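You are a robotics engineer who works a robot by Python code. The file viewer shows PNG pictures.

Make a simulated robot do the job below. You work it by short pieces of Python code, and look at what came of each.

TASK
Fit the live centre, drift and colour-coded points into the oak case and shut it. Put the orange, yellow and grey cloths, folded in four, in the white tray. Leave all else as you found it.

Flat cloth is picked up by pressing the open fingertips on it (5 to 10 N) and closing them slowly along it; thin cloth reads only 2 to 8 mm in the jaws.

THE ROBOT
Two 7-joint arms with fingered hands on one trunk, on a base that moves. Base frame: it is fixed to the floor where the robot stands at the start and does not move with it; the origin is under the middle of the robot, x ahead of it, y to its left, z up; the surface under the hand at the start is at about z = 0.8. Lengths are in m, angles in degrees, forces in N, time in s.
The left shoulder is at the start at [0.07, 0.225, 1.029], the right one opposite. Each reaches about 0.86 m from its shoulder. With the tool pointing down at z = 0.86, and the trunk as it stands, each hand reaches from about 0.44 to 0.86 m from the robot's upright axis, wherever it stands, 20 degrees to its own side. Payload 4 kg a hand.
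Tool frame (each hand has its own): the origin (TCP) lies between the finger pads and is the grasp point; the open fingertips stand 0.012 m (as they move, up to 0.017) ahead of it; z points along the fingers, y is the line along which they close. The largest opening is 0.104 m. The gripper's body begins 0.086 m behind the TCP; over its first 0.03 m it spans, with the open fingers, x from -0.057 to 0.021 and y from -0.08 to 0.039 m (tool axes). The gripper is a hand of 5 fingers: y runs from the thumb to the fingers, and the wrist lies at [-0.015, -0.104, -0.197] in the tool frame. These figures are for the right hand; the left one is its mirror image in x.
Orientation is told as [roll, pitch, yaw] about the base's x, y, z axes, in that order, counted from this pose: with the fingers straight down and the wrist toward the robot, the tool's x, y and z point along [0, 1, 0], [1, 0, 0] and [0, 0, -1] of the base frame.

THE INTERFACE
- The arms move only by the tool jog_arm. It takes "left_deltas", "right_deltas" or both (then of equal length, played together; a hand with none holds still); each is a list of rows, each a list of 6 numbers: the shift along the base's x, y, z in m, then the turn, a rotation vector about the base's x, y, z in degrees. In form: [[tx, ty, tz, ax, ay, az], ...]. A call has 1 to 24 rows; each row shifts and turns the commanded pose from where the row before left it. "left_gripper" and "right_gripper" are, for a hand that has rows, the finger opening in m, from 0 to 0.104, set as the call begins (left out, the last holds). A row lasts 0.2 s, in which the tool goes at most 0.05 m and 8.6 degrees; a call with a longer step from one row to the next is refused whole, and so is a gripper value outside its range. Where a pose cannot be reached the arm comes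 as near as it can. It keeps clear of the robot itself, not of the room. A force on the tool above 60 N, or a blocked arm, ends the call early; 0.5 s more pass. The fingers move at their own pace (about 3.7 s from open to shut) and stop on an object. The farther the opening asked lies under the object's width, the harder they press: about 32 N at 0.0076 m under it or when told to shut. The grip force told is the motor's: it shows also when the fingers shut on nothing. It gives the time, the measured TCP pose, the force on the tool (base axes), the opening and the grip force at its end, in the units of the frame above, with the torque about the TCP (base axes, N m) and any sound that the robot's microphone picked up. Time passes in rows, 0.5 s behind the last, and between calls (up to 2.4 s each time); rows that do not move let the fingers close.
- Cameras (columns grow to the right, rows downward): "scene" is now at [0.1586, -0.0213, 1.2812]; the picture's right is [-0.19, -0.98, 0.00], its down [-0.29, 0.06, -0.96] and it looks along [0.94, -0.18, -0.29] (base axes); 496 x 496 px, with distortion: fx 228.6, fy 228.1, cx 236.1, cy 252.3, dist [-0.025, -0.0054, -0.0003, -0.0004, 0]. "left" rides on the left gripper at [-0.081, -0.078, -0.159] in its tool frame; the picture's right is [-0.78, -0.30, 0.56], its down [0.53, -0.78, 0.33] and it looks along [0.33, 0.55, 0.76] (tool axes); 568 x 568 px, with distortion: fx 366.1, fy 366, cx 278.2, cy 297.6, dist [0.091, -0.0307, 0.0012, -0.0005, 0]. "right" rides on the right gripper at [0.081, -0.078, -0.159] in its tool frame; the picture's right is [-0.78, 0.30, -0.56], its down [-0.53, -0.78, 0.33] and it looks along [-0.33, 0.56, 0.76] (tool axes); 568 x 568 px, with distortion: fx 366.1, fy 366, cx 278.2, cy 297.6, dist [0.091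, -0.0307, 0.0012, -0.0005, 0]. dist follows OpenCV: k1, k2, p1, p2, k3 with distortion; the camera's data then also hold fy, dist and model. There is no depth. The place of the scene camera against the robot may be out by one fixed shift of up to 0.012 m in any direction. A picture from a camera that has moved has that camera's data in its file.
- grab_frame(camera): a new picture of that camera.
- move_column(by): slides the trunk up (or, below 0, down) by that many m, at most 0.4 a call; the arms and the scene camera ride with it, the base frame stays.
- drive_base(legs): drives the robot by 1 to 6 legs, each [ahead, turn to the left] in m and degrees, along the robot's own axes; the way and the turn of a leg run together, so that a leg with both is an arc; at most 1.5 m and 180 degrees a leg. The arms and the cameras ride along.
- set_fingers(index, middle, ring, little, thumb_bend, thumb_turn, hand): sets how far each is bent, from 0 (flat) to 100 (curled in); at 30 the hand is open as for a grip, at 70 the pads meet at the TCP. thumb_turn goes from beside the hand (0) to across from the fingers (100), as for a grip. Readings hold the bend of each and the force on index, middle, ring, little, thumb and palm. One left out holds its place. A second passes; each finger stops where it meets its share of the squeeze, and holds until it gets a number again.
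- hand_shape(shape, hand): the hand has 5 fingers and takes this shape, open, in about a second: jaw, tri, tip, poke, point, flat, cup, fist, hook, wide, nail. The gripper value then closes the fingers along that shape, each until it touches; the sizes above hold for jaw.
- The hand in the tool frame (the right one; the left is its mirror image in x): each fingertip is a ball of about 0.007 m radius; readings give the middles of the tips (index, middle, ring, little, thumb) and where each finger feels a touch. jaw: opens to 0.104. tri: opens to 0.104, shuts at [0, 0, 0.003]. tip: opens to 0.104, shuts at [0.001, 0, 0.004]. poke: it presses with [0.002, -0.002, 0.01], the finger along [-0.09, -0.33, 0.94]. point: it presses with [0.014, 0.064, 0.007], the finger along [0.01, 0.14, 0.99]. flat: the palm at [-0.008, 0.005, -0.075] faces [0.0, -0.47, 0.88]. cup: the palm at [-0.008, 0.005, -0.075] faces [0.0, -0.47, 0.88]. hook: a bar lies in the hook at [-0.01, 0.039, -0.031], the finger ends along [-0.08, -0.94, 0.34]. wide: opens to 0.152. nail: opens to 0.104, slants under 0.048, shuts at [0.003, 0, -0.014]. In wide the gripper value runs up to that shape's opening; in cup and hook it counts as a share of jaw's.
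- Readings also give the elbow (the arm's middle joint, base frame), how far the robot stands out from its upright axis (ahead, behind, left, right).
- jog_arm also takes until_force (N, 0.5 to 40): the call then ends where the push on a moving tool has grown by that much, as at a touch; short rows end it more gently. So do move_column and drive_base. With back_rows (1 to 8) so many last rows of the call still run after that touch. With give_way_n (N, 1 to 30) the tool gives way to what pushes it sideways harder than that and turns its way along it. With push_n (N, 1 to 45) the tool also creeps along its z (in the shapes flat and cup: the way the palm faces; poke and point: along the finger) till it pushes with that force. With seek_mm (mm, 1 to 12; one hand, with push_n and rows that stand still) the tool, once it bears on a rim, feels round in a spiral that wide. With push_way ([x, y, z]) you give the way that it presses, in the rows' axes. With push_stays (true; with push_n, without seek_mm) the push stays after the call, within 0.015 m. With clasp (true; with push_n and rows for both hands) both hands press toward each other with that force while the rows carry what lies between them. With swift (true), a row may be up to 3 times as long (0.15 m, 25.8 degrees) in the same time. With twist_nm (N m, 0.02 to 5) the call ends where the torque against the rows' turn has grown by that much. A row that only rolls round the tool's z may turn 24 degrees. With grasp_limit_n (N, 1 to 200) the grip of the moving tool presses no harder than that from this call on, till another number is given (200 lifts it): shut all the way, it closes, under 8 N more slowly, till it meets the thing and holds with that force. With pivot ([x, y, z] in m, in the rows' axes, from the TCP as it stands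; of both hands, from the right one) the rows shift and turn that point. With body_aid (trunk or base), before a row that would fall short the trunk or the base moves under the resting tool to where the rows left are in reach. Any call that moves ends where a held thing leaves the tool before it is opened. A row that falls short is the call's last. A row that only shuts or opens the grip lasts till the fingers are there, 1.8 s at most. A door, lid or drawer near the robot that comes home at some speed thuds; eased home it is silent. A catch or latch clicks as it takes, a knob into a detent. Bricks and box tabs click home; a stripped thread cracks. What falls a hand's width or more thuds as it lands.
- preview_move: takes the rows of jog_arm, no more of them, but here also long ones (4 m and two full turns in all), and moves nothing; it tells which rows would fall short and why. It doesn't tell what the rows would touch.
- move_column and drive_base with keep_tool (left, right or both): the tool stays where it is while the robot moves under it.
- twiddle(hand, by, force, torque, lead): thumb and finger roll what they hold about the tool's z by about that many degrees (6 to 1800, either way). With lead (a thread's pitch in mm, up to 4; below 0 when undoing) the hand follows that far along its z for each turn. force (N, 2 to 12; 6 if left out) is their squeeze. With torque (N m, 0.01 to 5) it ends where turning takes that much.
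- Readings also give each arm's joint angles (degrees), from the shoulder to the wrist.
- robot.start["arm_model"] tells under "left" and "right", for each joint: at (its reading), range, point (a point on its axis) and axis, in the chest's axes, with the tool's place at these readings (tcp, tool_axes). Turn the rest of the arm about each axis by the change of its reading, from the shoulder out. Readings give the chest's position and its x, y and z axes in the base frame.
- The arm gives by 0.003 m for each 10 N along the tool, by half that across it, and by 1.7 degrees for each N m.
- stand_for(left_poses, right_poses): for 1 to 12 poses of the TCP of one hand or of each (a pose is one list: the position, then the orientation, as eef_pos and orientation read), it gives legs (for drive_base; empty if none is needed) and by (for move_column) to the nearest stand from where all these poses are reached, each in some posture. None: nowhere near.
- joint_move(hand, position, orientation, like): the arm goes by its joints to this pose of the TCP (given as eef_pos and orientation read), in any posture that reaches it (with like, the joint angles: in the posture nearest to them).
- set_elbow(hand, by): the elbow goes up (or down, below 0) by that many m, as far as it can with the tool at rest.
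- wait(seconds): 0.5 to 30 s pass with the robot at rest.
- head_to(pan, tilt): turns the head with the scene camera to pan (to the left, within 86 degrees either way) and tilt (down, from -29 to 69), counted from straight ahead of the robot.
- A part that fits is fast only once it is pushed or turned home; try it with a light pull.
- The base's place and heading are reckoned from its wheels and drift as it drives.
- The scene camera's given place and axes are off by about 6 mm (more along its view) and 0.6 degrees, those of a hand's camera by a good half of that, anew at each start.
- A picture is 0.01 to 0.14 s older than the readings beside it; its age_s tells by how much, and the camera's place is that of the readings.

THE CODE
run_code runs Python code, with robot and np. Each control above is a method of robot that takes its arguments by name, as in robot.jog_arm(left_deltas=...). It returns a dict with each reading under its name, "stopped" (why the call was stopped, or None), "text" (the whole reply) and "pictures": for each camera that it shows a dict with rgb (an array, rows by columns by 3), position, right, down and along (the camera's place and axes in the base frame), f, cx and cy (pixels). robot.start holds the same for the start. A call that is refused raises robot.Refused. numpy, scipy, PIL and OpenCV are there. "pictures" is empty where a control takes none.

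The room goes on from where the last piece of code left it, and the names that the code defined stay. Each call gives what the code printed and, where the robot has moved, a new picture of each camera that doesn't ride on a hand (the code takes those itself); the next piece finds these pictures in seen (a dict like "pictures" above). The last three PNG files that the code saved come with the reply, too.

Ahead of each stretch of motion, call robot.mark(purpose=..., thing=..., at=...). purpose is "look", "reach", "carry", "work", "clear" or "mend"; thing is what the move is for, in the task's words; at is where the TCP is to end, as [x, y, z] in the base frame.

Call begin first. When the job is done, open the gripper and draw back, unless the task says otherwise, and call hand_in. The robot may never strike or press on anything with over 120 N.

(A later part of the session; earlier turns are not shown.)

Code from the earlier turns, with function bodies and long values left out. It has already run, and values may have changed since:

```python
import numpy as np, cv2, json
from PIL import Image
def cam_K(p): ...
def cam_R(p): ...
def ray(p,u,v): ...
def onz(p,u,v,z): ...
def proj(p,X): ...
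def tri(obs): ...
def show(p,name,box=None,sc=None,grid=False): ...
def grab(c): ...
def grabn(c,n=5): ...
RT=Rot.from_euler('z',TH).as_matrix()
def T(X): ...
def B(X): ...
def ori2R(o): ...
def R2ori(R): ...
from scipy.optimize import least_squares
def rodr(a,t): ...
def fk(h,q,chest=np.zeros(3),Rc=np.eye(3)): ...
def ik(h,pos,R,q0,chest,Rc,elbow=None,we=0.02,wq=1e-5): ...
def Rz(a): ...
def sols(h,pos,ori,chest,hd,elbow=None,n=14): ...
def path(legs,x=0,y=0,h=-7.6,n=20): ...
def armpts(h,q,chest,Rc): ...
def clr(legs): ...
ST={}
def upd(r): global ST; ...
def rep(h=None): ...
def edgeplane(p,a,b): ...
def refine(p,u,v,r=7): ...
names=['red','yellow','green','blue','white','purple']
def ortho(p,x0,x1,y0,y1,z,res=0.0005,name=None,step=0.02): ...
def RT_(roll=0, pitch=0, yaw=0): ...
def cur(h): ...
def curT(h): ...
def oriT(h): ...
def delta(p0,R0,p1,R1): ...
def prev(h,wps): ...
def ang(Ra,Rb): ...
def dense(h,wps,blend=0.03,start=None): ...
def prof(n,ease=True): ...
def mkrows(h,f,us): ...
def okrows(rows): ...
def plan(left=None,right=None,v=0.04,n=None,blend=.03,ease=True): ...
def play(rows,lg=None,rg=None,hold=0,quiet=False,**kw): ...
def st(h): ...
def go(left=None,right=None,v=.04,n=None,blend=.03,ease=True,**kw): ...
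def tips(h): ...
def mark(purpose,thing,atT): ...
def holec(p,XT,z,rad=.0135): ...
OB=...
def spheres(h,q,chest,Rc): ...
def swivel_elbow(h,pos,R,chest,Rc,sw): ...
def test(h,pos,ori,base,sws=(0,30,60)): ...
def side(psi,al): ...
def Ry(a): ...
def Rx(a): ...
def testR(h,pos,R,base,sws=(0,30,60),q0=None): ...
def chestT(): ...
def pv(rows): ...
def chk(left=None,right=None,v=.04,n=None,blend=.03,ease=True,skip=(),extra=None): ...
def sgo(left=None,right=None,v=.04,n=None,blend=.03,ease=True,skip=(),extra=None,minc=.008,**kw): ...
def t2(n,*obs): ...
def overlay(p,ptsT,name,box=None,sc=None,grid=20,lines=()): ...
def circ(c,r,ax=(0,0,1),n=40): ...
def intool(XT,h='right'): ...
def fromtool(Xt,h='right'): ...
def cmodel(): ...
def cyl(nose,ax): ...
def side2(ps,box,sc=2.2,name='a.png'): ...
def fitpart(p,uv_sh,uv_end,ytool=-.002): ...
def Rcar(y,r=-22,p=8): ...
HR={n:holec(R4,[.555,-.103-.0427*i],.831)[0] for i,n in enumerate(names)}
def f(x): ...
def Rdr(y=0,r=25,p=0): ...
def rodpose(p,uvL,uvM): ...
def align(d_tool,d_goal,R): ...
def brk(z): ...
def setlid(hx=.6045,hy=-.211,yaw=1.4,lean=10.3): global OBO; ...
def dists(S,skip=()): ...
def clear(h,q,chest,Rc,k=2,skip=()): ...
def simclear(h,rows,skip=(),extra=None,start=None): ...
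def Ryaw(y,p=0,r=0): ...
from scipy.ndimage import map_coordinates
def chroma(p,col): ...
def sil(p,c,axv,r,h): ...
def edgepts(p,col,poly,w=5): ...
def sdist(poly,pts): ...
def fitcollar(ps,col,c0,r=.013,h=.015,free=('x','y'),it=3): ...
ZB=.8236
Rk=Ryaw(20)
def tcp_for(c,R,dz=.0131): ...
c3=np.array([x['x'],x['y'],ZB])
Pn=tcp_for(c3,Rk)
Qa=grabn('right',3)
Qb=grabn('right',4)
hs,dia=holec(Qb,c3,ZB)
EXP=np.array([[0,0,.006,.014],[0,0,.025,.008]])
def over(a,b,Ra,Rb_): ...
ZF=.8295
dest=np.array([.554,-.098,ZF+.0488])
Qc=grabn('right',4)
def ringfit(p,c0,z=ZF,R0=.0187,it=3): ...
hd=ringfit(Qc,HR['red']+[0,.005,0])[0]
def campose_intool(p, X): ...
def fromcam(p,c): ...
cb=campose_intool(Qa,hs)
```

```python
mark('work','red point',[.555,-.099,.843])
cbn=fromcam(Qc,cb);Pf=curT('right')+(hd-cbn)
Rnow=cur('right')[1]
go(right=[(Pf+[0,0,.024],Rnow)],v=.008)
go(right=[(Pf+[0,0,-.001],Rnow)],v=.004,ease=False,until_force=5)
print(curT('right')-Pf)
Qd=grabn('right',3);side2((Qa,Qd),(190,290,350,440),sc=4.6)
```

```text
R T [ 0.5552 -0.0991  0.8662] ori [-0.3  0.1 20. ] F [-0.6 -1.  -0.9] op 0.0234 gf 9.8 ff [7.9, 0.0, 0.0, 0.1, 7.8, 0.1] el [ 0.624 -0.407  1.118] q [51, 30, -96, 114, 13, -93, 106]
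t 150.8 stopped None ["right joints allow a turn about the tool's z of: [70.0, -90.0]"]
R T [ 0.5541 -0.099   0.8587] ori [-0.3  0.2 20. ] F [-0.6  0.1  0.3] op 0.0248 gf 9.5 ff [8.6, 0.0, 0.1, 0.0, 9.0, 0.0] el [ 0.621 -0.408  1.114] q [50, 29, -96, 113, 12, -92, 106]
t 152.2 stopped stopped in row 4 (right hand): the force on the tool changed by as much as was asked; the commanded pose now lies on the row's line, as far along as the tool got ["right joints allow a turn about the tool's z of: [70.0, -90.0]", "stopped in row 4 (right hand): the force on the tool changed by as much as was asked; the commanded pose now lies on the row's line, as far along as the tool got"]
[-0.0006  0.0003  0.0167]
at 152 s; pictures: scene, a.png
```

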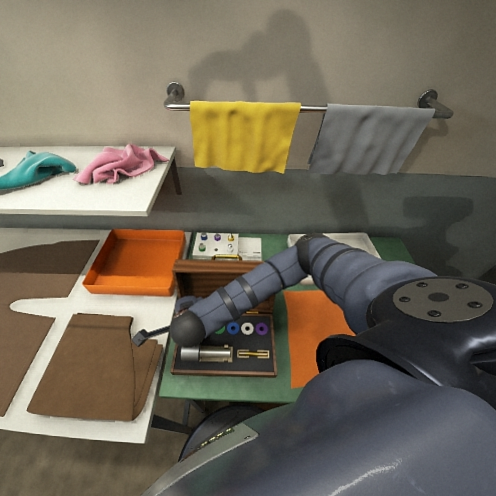

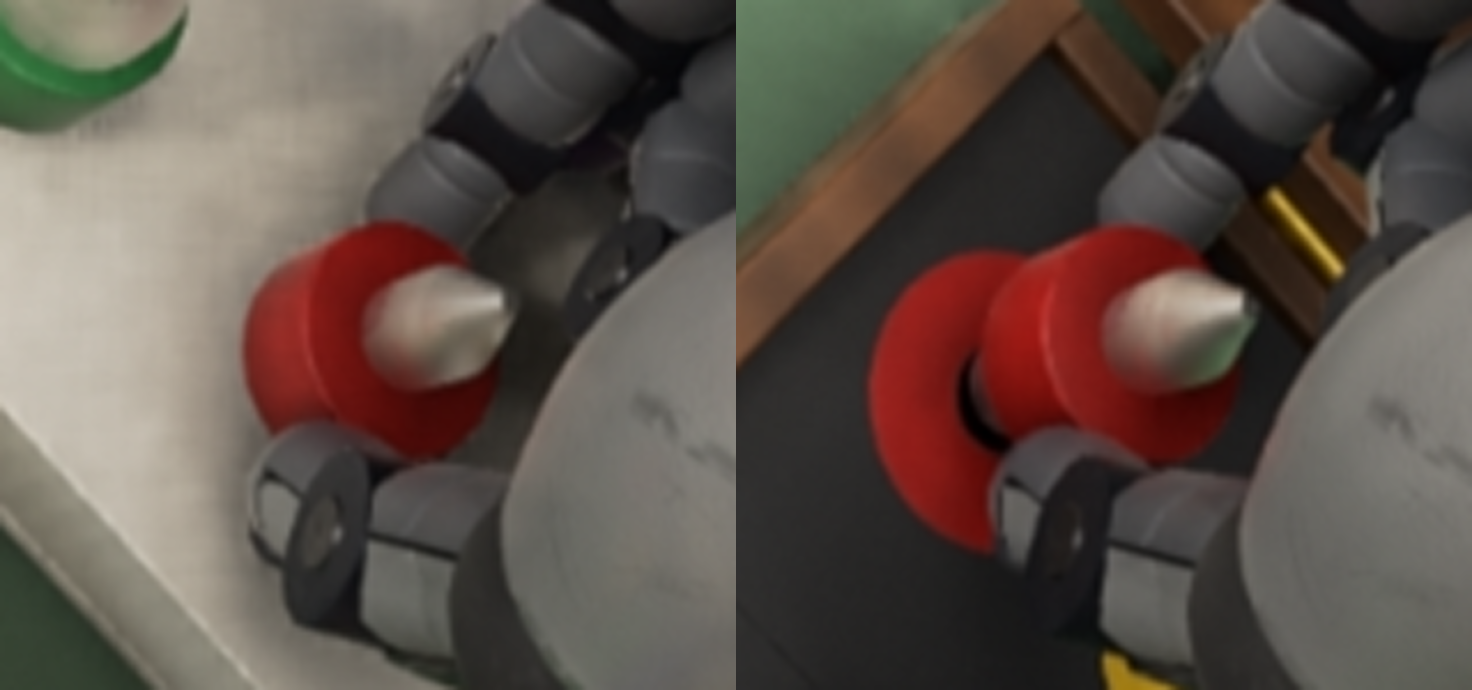

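```python
for z in(.8295,.8315,.8335):
    print(z,ringfit(Qc,hd,z=z)[0],ringfit(Qd,hd,z=z),ringfit(Qc,[.5579,-.2294],z=z)[0],ringfit(Qd,[.5579,-.2294],z=z)[0])
Qd=grabn('right',8)
o=ortho(Qd,.535,.570,-.115,-.08,.8315,res=.00004,name='a.png',step=.005)
im=np.array(Image.open('a.png')).astype(float);Image.fromarray((255*(im/255)**.6).astype(np.uint8)).save('a.png')
print(T(Qd['position']))
```

```text
0.8295 [ 0.5533 -0.0999  0.8295] (array([ 0.5535, -0.1001,  0.8295]), np.float64(0.0187), 49) [ 0.5579 -0.2294  0.8295] [ 0.558  -0.2296  0.8295]
0.8315 [ 0.5523 -0.0994  0.8315] (array([ 0.5524, -0.0995,  0.8315]), np.float64(0.0185), 49) [ 0.5568 -0.2277  0.8315] [ 0.5569 -0.2277  0.8315]
0.8335 [ 0.5513 -0.0989  0.8335] (array([ 0.5513, -0.099 ,  0.8335]), np.float64(0.0183), 48) [ 0.5558 -0.2259  0.8335] [ 0.5558 -0.2258  0.8335]
[ 0.4522 -0.0485  1.017 ]
at 152 s; pictures: a.png
```

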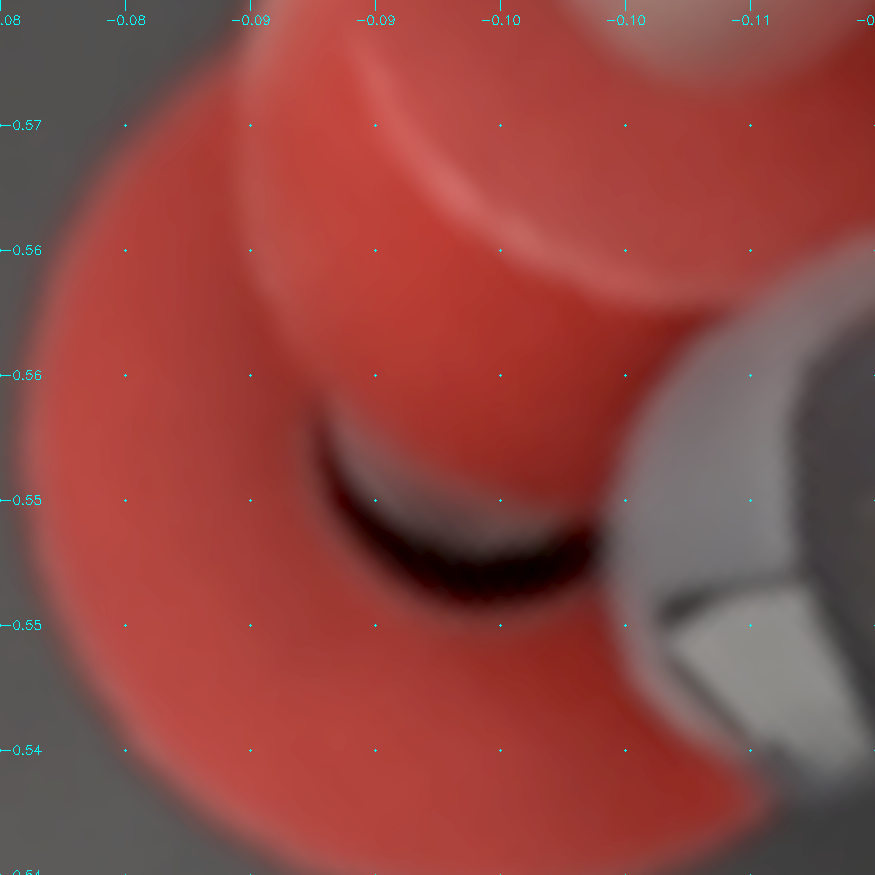

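```python
Pn=curT('right');Pf2=Pf+[-.0022,.0006,.0015]
go(right=[([Pf2[0],Pf2[1],Pn[2]+.0008],Rnow)],n=2,ease=False)
go(right=[(Pf2+[0,0,-.003],Rnow)],v=.004,ease=False,until_force=5)
print(curT('right')-Pf)
Qd=grabn('right',3);side2((Qa,Qd),(190,290,350,440),sc=4.6)
```

```text
R T [ 0.5538 -0.0988  0.8596] ori [-0.3  0.1 20. ] F [-0.2  0.5  0.7] op 0.0248 gf 10.2 ff [8.8, 0.0, 0.0, 0.0, 8.8, 0.1] el [ 0.621 -0.407  1.114] q [50, 29, -96, 113, 12, -92, 106]
t 152.8 stopped None ["right joints allow a turn about the tool's z of: [70.0, -90.0]"]
R T [ 0.5522 -0.0988  0.8419] ori [-0.3  0.1 20. ] F [ 0.2 -0.7  1.6] op 0.0241 gf 9.5 ff [10.1, 0.1, 0.1, 0.0, 8.5, 0.1] el [ 0.616 -0.407  1.107] q [48, 28, -96, 110, 10, -90, 107]
t 154.7 stopped stopped in row 5 (right hand): the force on the tool changed by as much as was asked; the commanded pose now lies on the row's line, as far along as the tool got ["right joints allow a turn about the tool's z of: [80.0, -100.0]", "stopped in row 5 (right hand): the force on the tool changed by as much as was asked; the commanded pose now lies on the row's line, as far along as the tool got"]
[-0.0025  0.0005 -0.0001]
at 155 s; pictures: scene, a.png
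```

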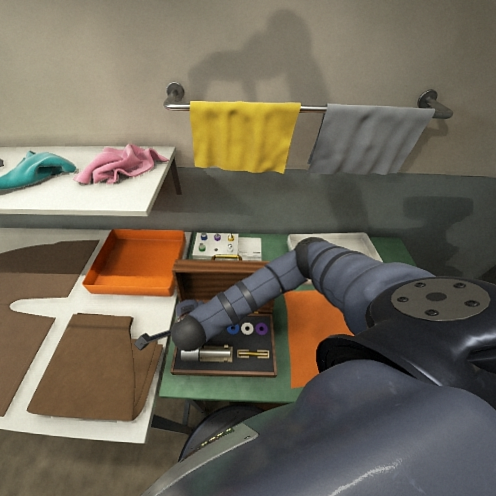

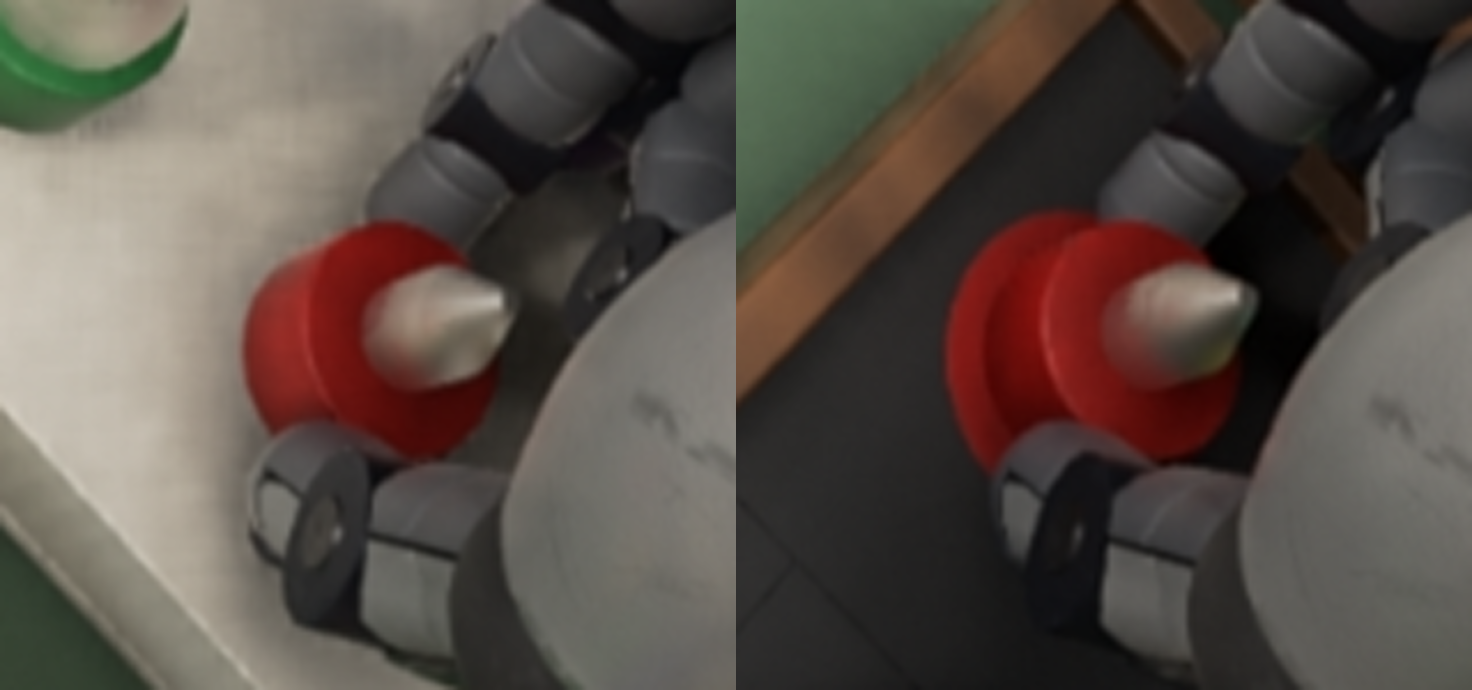

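```python
def inhand(p,col,zc):   # collar bottom centre for a picture taken with the collar bottom at height zc
    tcp=T(np.array(p['position']))+(RT.T@cur('right')[1])@np.array([-.081,.078,.159])
    x,e,k=fitcollar([p],col,[tcp[0],tcp[1],zc],r=.0128,h=.0146);return np.array([x['x'],x['y'],zc]),round(e,2),k
print('Qb collar',inhand(Qb,'red',ZB+.0361),'by hole',fromcam(Qb,cb))
print('Qa collar',inhand(Qa,'red',ZB),hs)
print('Qd ring',ringfit(Qd,hd),'collar by Qb fit',fromcam(Qd,campose_intool(Qb,inhand(Qb,'red',ZB+.0361)[0])))
OB['case']=([.43,-.35,.8],[.60,-.064,.832])
def back(a,b,Ra,Rb_):
    return [([a[0],a[1],.89],Ra),([.548,a[1]-.003,.98],Ra),([.585,min(-.13,a[1]),1.05],Ra),([.745,min(-.15,(a[1]+b[1])/2),1.05],Rb_),([.80,min(-.14,b[1]),.98],Rb_),([b[0]-.02,min(b[1]-.005,-.11),.91],Rb_),(b,Rb_)]
mark('clear','red point',[.552,-.099,.89])
go(right=[(curT('right')+[0,0,.0005],Rnow)],n=1,hold=2,rg=0.038)
mark('reach','green point',[.8712,-.085,.837])
PT2=dict(red=(.872,-.1406),green=(.8708,-.0848),blue=(.931,-.084),purple=(.932,-.1395),yellow=(.9328,-.1955),white=(.873,-.1965))
sgo(right=back(curT('right'),np.array([*PT2['green'],.885]),Rk,Rk),v=.048,blend=.04,skip=('case',))
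Q2=grabn('right',4);show(Q2,'a.png',(100,200,400,500),grid=20)
```

```text
Qb collar (array([ 0.8745, -0.14  ,  0.8597]), np.float64(0.2), [55]) by hole [ 0.8723 -0.1408  0.8597]
Qa collar (array([ 0.8739, -0.14  ,  0.8236]), np.float64(0.31), [54]) [ 0.8718 -0.1405  0.8236]
Qd ring (array([ 0.5536, -0.1003,  0.8295]), np.float64(0.0189), 35) collar by Qb fit [ 0.5532 -0.0988  0.8293]
R T [ 0.552  -0.0978  0.8422] ori [-0.3  0.1 20. ] F [-0.6  0.4  0.8] op 0.0364 gf 0.1 ff [0.0, 0.1, 0.1, 0.1, 0.0, 0.0] el [ 0.615 -0.407  1.106] q [48, 28, -96, 110, 10, -90, 107]
t 155.7 stopped None ["right joints allow a turn about the tool's z of: [80.0, -100.0]"]
15 rows: every row is in reach
   right [(0.021, 'lidL', 'finger', 0), (0.024, 'lidbot', 'finger', 0), (0.025, 'shelf', 'cam', 11), (0.026, 'lidtop', 'finger', 5)] [60, 33, -78, 65, 35, -54, 64] [0.65, -0.41, 1.17]
R T [ 0.8709 -0.0855  0.8858] ori [-0.1  0.  20. ] F [-0.4  0.2 -0.3] op 0.04 gf 0.1 ff [0.0, 0.1, 0.0, 0.0, 0.1, 0.0] el [ 0.653 -0.407  1.166] q [60, 33, -77, 66, 35, -55, 63]
t 159.3 stopped None ["right joints allow a turn about the tool's z of: [70.0, -80.0]"]
at 159 s; pictures: scene, a.png
```

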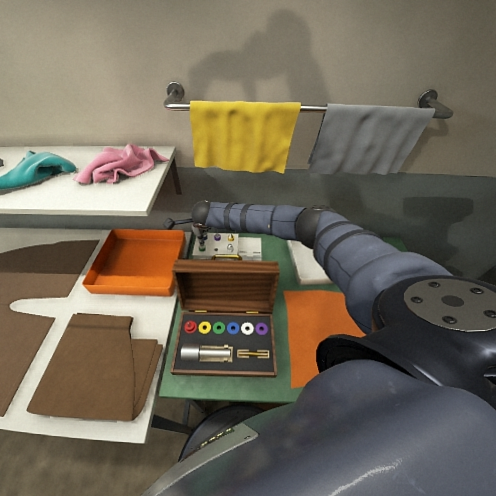

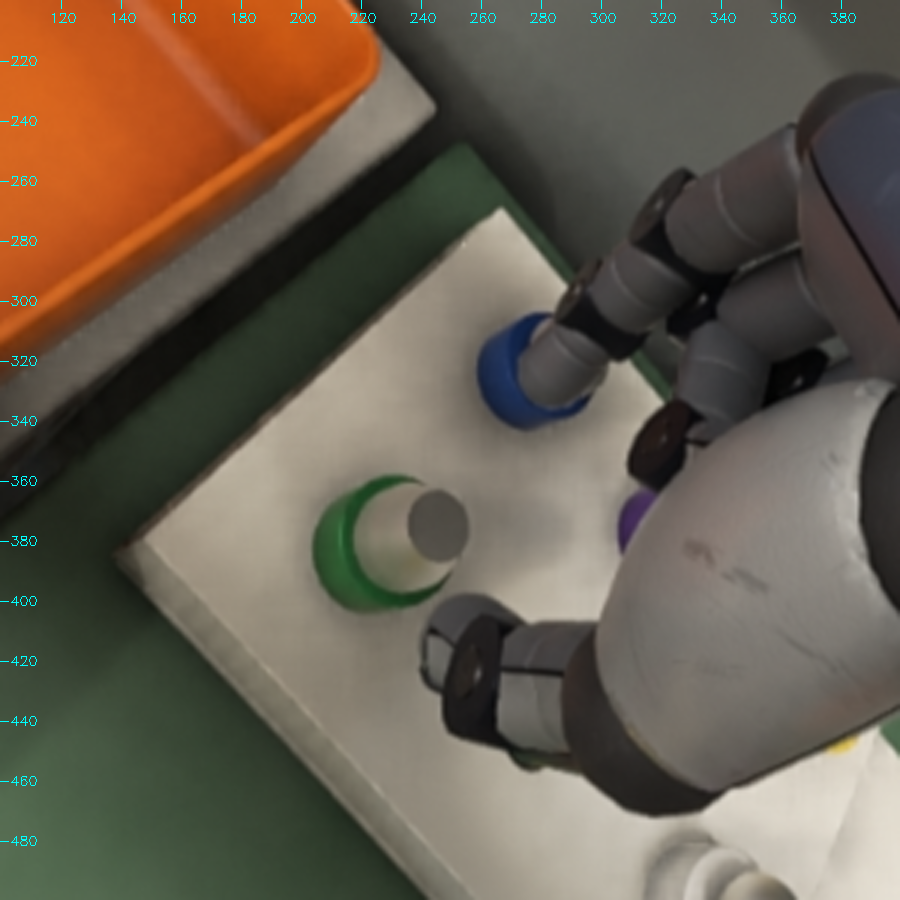

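```python
HR2={n:np.array([.5533+.00153*i,-.0999-.04315*i,ZF]) for i,n in enumerate(names)}
def pick(col,c,Rk,op=.038):
    global Qa,Qb,zc
    sgo(right=[(tcp_for(c,Rk)+[0,0,.028],Rk),(tcp_for(c,Rk),Rk)],v=.02,blend=.01,rg=op,skip=('table',),quiet=True)
    go(right=[(tcp_for(c,Rk),Rk)],n=1,hold=3,rg=0.01,grasp_limit_n=10)
    print(np.array(ST['right_fingertips'])[[0,4]],ST.get('right_touch'));Qa=grabn('right',3);z0=curT('right')[2]
    mark('carry',col+' point',HR2[col]+[0,0,.013])
    go(right=[(tcp_for(c,Rk)+[0,0,.035],Rk)],v=.01)
    Qb=grabn('right',4);zc=ZB+curT('right')[2]-z0
def carry(col,Rk,Rd):
    global Qc
    dest=HR2[col]+[0,0,.049]
    sgo(right=over(curT('right'),dest,Rk,Rd),v=.045,blend=.04,extra=EXP)
    Qc=grabn('right',5)
x=fitcollar([Q2],'green',[*PT2['green'],ZB],r=.0128,h=.0146);print(x)
pick('green',[x[0]['x'],x[0]['y'],ZB],Rk)
cbT,e,k=inhand(Qb,'green',zc);print(cbT,e,k,intool(cbT));cb=campose_intool(Qb,cbT)
overlay(Qb,[],'b.png',(200,300,340,430),grid=10,lines=[circ(cbT,.0128),circ(cbT+[0,0,.0146],.0128)])
side2((Qa,Qb),(190,290,350,440),sc=4.6)
```

```text
({'x': np.float64(0.8713262386371868), 'y': np.float64(-0.08584974574566018), 'z': 0.8236, 'r': 0.0128, 'h': 0.0146}, np.float64(0.27687173005863747), [47])
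3 rows: every row is in reach
   right [(0.027, 'bin', 'finger', 2), (0.039, 'handle', 'fore', 2), (0.043, 'lidback', 'fore', 2), (0.043, 'lidtop', 'fore', 2)] [57, 29, -78, 57, 33, -48, 64] [0.64, -0.39, 1.15]
R T [ 0.8715 -0.0861  0.8368] ori [-0.1  0.  20. ] F [-0.   0.7  0.8] op 0.0241 gf 9.9 ff [7.7, 0.1, 0.0, 0.0, 8.0, 0.0] el [ 0.639 -0.391  1.144] q [56, 29, -77, 57, 32, -48, 64]
t 161.5 stopped None ["right joints allow a turn about the tool's z of: [50.0, -30.0]"]
[[ 0.0009  0.0179  0.0048]
 [-0.0003 -0.0198  0.0027]] [[0.0018, 0.0131, 0.004], None, None, None, [-0.0006, -0.0132, 0.0039]]
R T [ 0.8727 -0.0855  0.8721] ori [ 0.3  0.2 20. ] F [-1.3 -1.  -0.9] op 0.0234 gf 9.9 ff [8.1, 0.0, 0.0, 0.0, 8.0, 0.0] el [ 0.65  -0.402  1.161] q [59, 32, -78, 63, 35, -52, 63]
t 162.9 stopped None ["right joints allow a turn about the tool's z of: [60.0, -30.0]"]
[ 0.8732 -0.0853  0.8589] 0.17 [35] [0.     0.0006 0.0132]
at 163 s; pictures: scene, b.png, a.png
```

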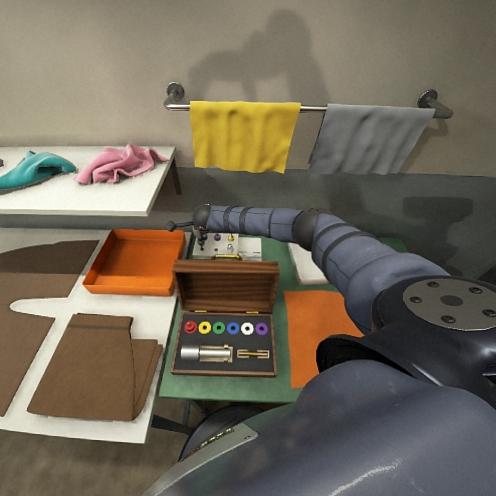

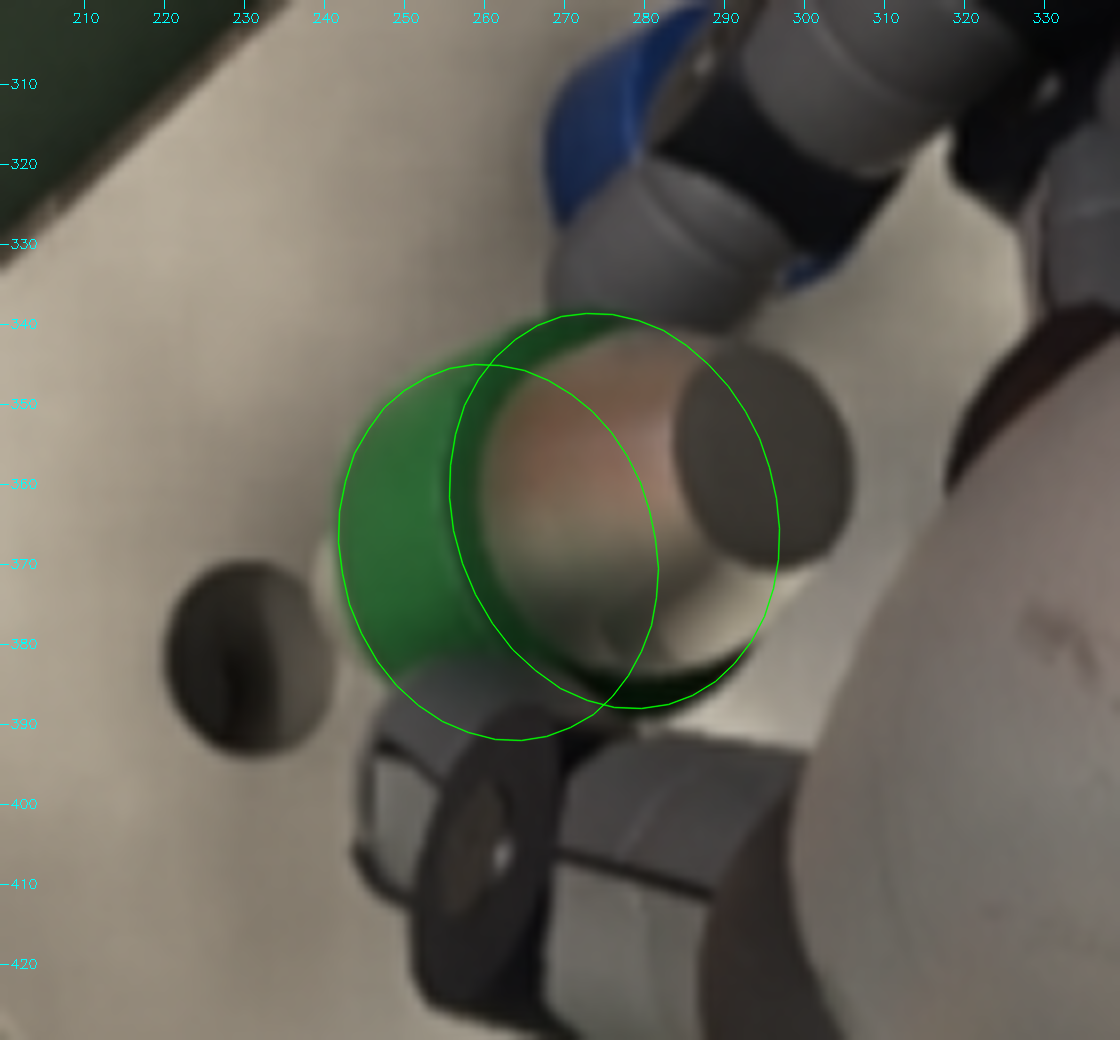

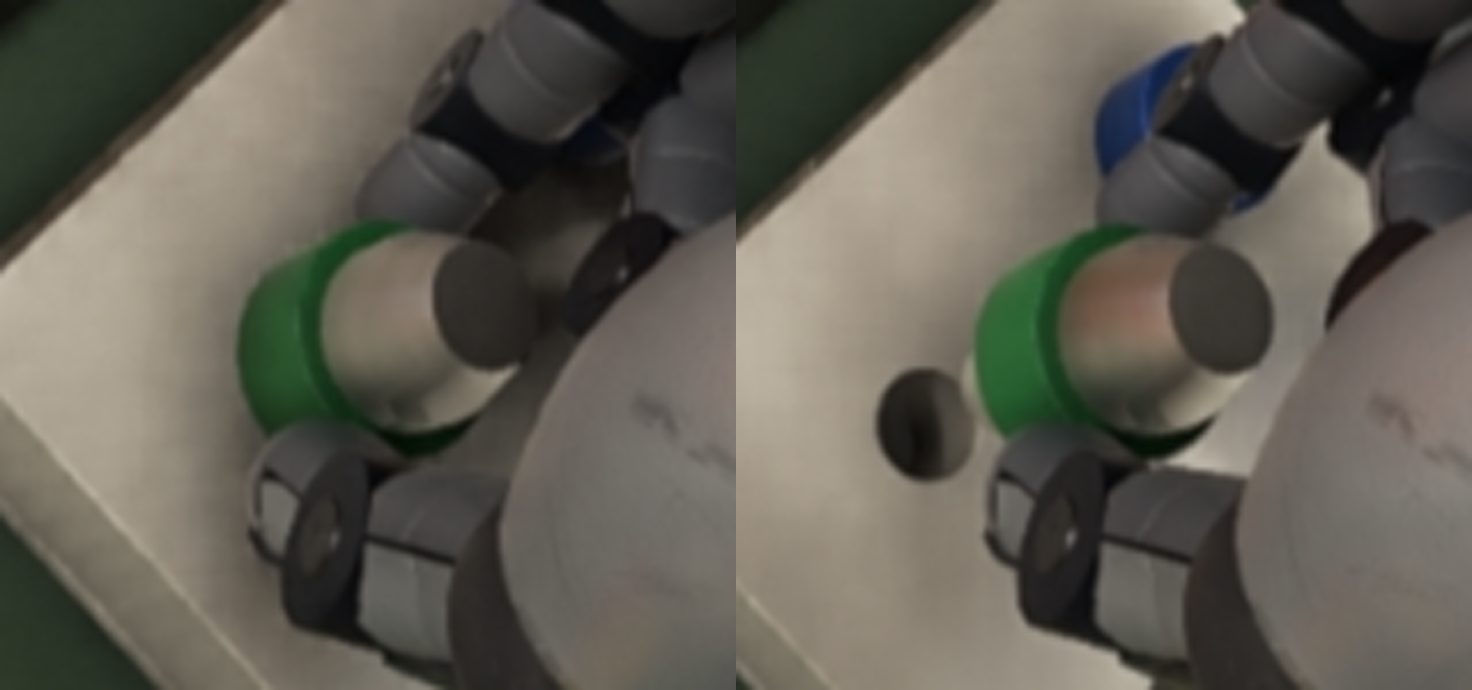

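```python
def insert(col,bias=(0,0)):
    global Qd,Qe,Pf
    mark('work',col+' point',HR2[col]+[0,0,.013])
    Rn=cur('right')[1]
    hd,rr,k=ringfit(Qc,HR2[col]);print('ring',hd,rr,k)
    if k<25 or np.linalg.norm(hd-HR2[col])>.004: raise RuntimeError('ring fit')
    Pf=curT('right')+(hd-fromcam(Qc,cb))+[*bias,0]
    go(right=[(Pf+[0,0,.0215],Rn)],v=.008,quiet=True)
    Qd=grabn('right',4);h2,rr,k=ringfit(Qd,hd);err=(h2 if k>=25 else hd)-fromcam(Qd,cb)+[*bias,0];print('second look',h2,k,'err',err)
    rows=[[*B([err[0],err[1],-.002]),0,0,0]]+[[0,0,-.0035,0,0,0]]*6
    Pf=curT('right')+err
    play({'right':[[float(a) for a in x] for x in rows]},until_force=5)
    left=curT('right')[2]-Pf[2];print('left to go',round(left,4),'side',(curT('right')-Pf)[:2])
    Qe=grabn('right',4);side2((Qd,Qe),(190,290,350,440),sc=4.6)
    return left
carry('green',Rk,Rk)
left=insert('green')
```

```text
16 rows: every row is in reach
   right [(0.013, 'case', 'held', 15), (0.014, 'shelf', 'cam', 2), (0.027, 'lidtop', 'held', 8), (0.034, 'lidback', 'held', 7)] [46, 44, -96, 128, 6, -92, 106] [0.63, -0.49, 1.13]
R T [ 0.5557 -0.1858  0.8776] ori [-0.   0.1 20. ] F [-0.5 -0.8  0.6] op 0.0234 gf 10.3 ff [8.1, 0.0, 0.0, 0.0, 8.0, 0.0] el [ 0.626 -0.494  1.133] q [46, 44, -96, 128, 6, -92, 106]
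t 166.5 stopped None ["right joints allow a turn about the tool's z of: [60.0, -90.0]"]
ring [ 0.5565 -0.1859  0.8295] 0.0186 61
second look [ 0.5564 -0.1862  0.8295] 52 err [-0.0008  0.0004 -0.0223]
R T [ 0.5554 -0.1859  0.8425] ori [ 0.1  0.1 20. ] F [-0.6 -1.9  0.7] op 0.0234 gf 10.2 ff [8.4, 0.0, 0.1, 0.1, 8.6, 0.1] el [ 0.616 -0.494  1.119] q [43, 43, -97, 122, 3, -88, 108]
t 169.0 stopped None ["right joints allow a turn about the tool's z of: [70.0, -90.0]"]
left to go -0.0002 side [-0.0005  0.0003]
at 169 s; pictures: scene, a.png
```

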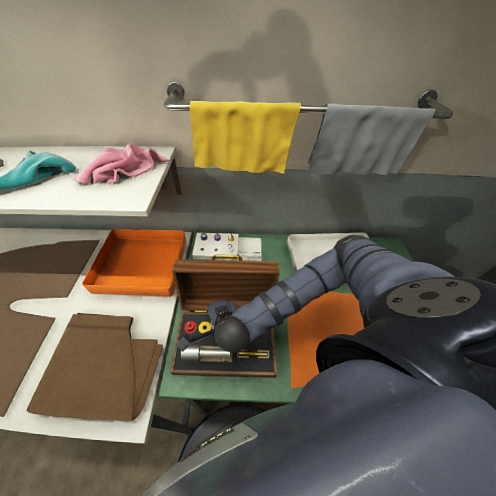

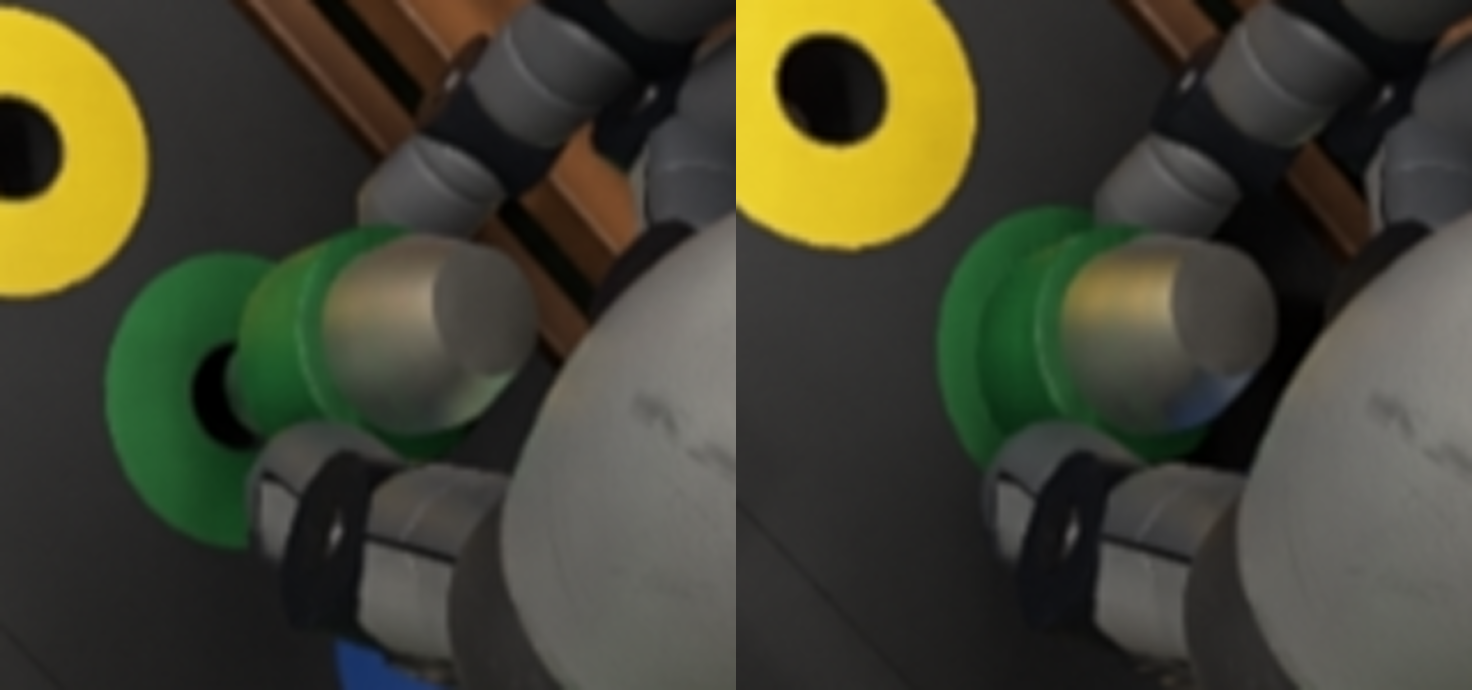

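```python
def leave(col,nxt,Rk2):
    global Q2
    Rn=cur('right')[1]
    mark('clear',col+' point',curT('right')+[0,0,.05])
    go(right=[(curT('right')+[0,0,.0005],Rn)],n=1,hold=2,rg=0.038,quiet=True)
    mark('reach',nxt+' point',[*PT2[nxt],.837])
    sgo(right=back(curT('right'),np.array([*PT2[nxt],.885]),Rn,Rk2),v=.048,blend=.04,skip=('case',))
    Q2=grabn('right',5)
leave('green','white',Rk)
cw=np.array([*PT2['white'],ZB])
overlay(Q2,[],'a.png',(180,310,300,430),grid=10,lines=[circ(cw,.0128),circ(cw+[0,0,.0146],.0128)])
print(holec(Q2,[.8718,-.1405],ZB),fitcollar([Q2],'purple',[*PT2['purple'],ZB],r=.0128,h=.0146))
```

```text
14 rows: every row is in reach
   right [(0.024, 'lidbot', 'finger', 0), (0.028, 'lidtop', 'finger', 4), (0.038, 'lidback', 'finger', 7), (0.039, 'handle', 'finger', 9)] [55, 50, -78, 81, 36, -51, 64] [0.65, -0.51, 1.18]
R T [ 0.874  -0.1974  0.8852] ori [ 0.  0. 20.] F [-2.7 -0.4  0.8] op 0.04 gf 0.0 ff [0.1, 0.1, 0.0, 0.1, 0.0, 0.1] el [ 0.649 -0.509  1.185] q [56, 50, -78, 81, 36, -50, 64]
t 173.9 stopped None ["right joints allow a turn about the tool's z of: [100.0, -30.0]"]
(array([ 0.8717, -0.1404,  0.8236]), np.float64(0.014661023819566132)) ({'x': np.float64(0.9324480838944258), 'y': np.float64(-0.13934530609172066), 'z': 0.8236, 'r': 0.0128, 'h': 0.0146}, np.float64(0.22059722600239462), [53])
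at 174 s; pictures: scene, a.png
```

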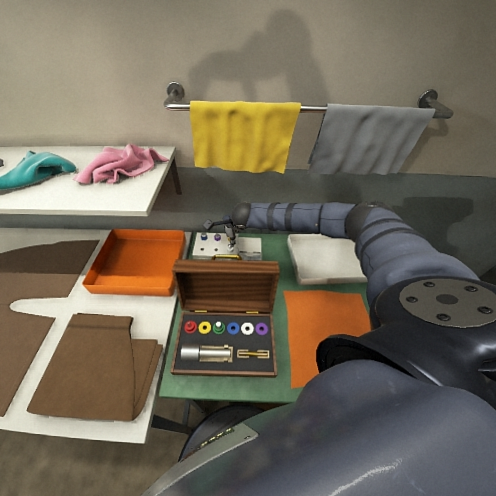

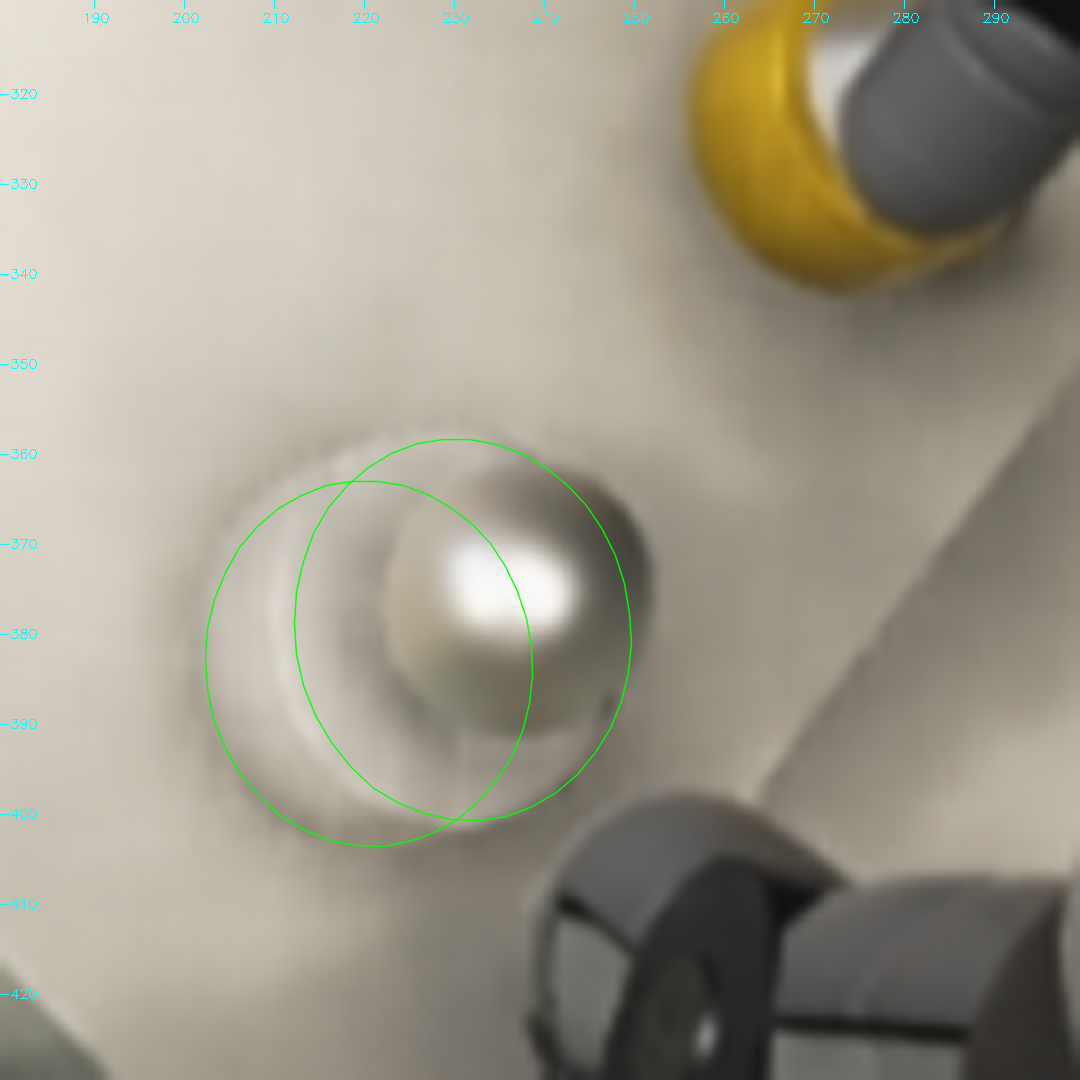

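```python
pick('white',[.8725,-.196,ZB],Rk)
cbT=fromtool([0,.0004,curT('right')[2]-zc]);cb=campose_intool(Qb,cbT)
Rw=Ryaw(12)
carry('white',Rk,Rw)
c_=fromcam(Qc,cb);up_=-(RT.T@cur('right')[1])[:,2]
overlay(Qc,[],'a.png',(210,320,320,410),grid=10,lines=[circ(c_,.0128,up_),circ(c_+.0146*up_,.0128,up_)])
side2((Qa,Qb),(190,290,350,440),sc=4.6,name='b.png')
```

```text
3 rows: every row is in reach
   right [(0.031, 'handle', 'cam', 2), (0.047, 'lidR', 'fore', 2), (0.047, 'lidback', 'fore', 2), (0.047, 'lidtop', 'fore', 2)] [52, 46, -79, 73, 33, -45, 66] [0.64, -0.49, 1.16]
R T [ 0.8731 -0.1957  0.8369] ori [ 0.  -0.1 20. ] F [ 0.3 -0.3 -0.5] op 0.0241 gf 9.6 ff [7.7, 0.0, 0.0, 0.1, 7.8, 0.1] el [ 0.642 -0.493  1.161] q [52, 46, -78, 74, 32, -45, 66]
t 176.1 stopped None ["right joints allow a turn about the tool's z of: [90.0, -20.0]"]
[[ 0.0008  0.018   0.0039]
 [ 0.0001 -0.0195  0.0033]] [[-0.0007, 0.0127, 0.0032], None, None, None, [-0.001, -0.0121, 0.0029]]
R T [ 0.8735 -0.1963  0.8715] ori [ 0.  -0.1 20. ] F [-1.  -0.5 -2.4] op 0.0238 gf 10.2 ff [8.0, 0.1, 0.1, 0.0, 8.1, 0.1] el [ 0.648 -0.505  1.179] q [55, 49, -79, 79, 35, -49, 65]
t 177.5 stopped None ["right joints allow a turn about the tool's z of: [100.0, -30.0]"]
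16 rows: right hand would fall short: row 9, 10, 11, 12 (row 9: joint 4 at its end (1 is at the shoulder); short by 0.007 m and 0.0 degrees; another posture of the arm reaches the last pose; with body_aid the robot looks for a place from which the rows are in reach)
   right [(0.013, 'case', 'held', 15), (0.026, 'lidtop', 'held', 8), (0.034, 'lidback', 'held', 7), (0.035, 'lidbot', 'finger', 15)] [9, 54, -63, 135, -6, -91, 95] [0.54, -0.61, 1.1]
Traceback (most recent call last):
  File "code84", line 5, in <module>
    carry('white',Rk,Rw)
    ~~~~~^^^^^^^^^^^^^^^
  File "code81", line 14, in carry
    sgo(right=over(curT('right'),dest,Rk,Rd),v=.045,blend=.04,extra=EXP)
    ~~~^^^^^^^^^^^^^^^^^^^^^^^^^^^^^^^^^^^^^^^^^^^^^^^^^^^^^^^^^^^^^^^^^
  File "code31", line 40, in sgo
    if not ok or m<minc: raise RuntimeError('not played')
                         ^^^^^^^^^^^^^^^^^^^^^^^^^^^^^^^^
RuntimeError: not played
at 177 s; pictures: scene
```

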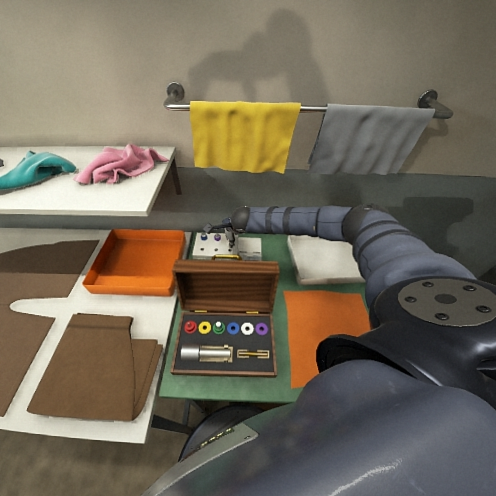

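```python
def over(a,b,Ra,Rb_):
    yc=float(np.clip(b[1],-.18,-.13))
    W=[([a[0]-.01,a[1]-.004,.90],Ra),([.79,min(-.14,a[1]),1.0],Ra),([.745,min(-.15,(a[1]+yc)/2),1.068],Ra),([.59,yc,1.068],Rb_),([.548,yc if b[1]<yc else b[1]-.004,.99],Rb_)]
    if b[1]<-.2: W.append(([.55,b[1]+.012,.915],Rb_))
    return W+[(b,Rb_)]
def back(a,b,Ra,Rb_):
    yc=float(np.clip(a[1],-.18,-.13))
    return [([a[0],a[1],.895],Ra),([.548,yc if a[1]<yc else a[1]-.003,.98],Ra),([.585,yc,1.05],Ra),([.745,min(-.15,(yc+b[1])/2),1.05],Rb_),([.80,min(-.14,b[1]),.98],Rb_),([b[0]-.02,min(b[1]-.005,-.11),.91],Rb_),(b,Rb_)]
carry('white',Rk,Rw)
c_=fromcam(Qc,cb);up_=-(RT.T@cur('right')[1])[:,2]
overlay(Qc,[],'a.png',(210,320,320,410),grid=10,lines=[circ(c_,.0128,up_),circ(c_+.0146*up_,.0128,up_)])
side2((Qa,Qb),(190,290,350,440),sc=4.6,name='b.png')
```

```text
16 rows: every row is in reach
   right [(0.013, 'case', 'held', 15), (0.028, 'lidtop', 'held', 8), (0.035, 'lidback', 'held', 7), (0.035, 'lidbot', 'finger', 15)] [44, 57, -102, 135, 1, -92, 116] [0.62, -0.56, 1.16]
R T [ 0.5597 -0.2726  0.8784] ori [ 0.1  0.1 12.2] F [-2.   0.6  0.6] op 0.0238 gf 10.0 ff [8.0, 0.0, 0.0, 0.0, 8.0, 0.0] el [ 0.635 -0.545  1.181] q [53, 56, -112, 136, 3, -91, 121]
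t 181.2 stopped None ["right joints allow a turn about the tool's z of: [50.0, -80.0]"]
at 181 s; pictures: scene, a.png, b.png
```

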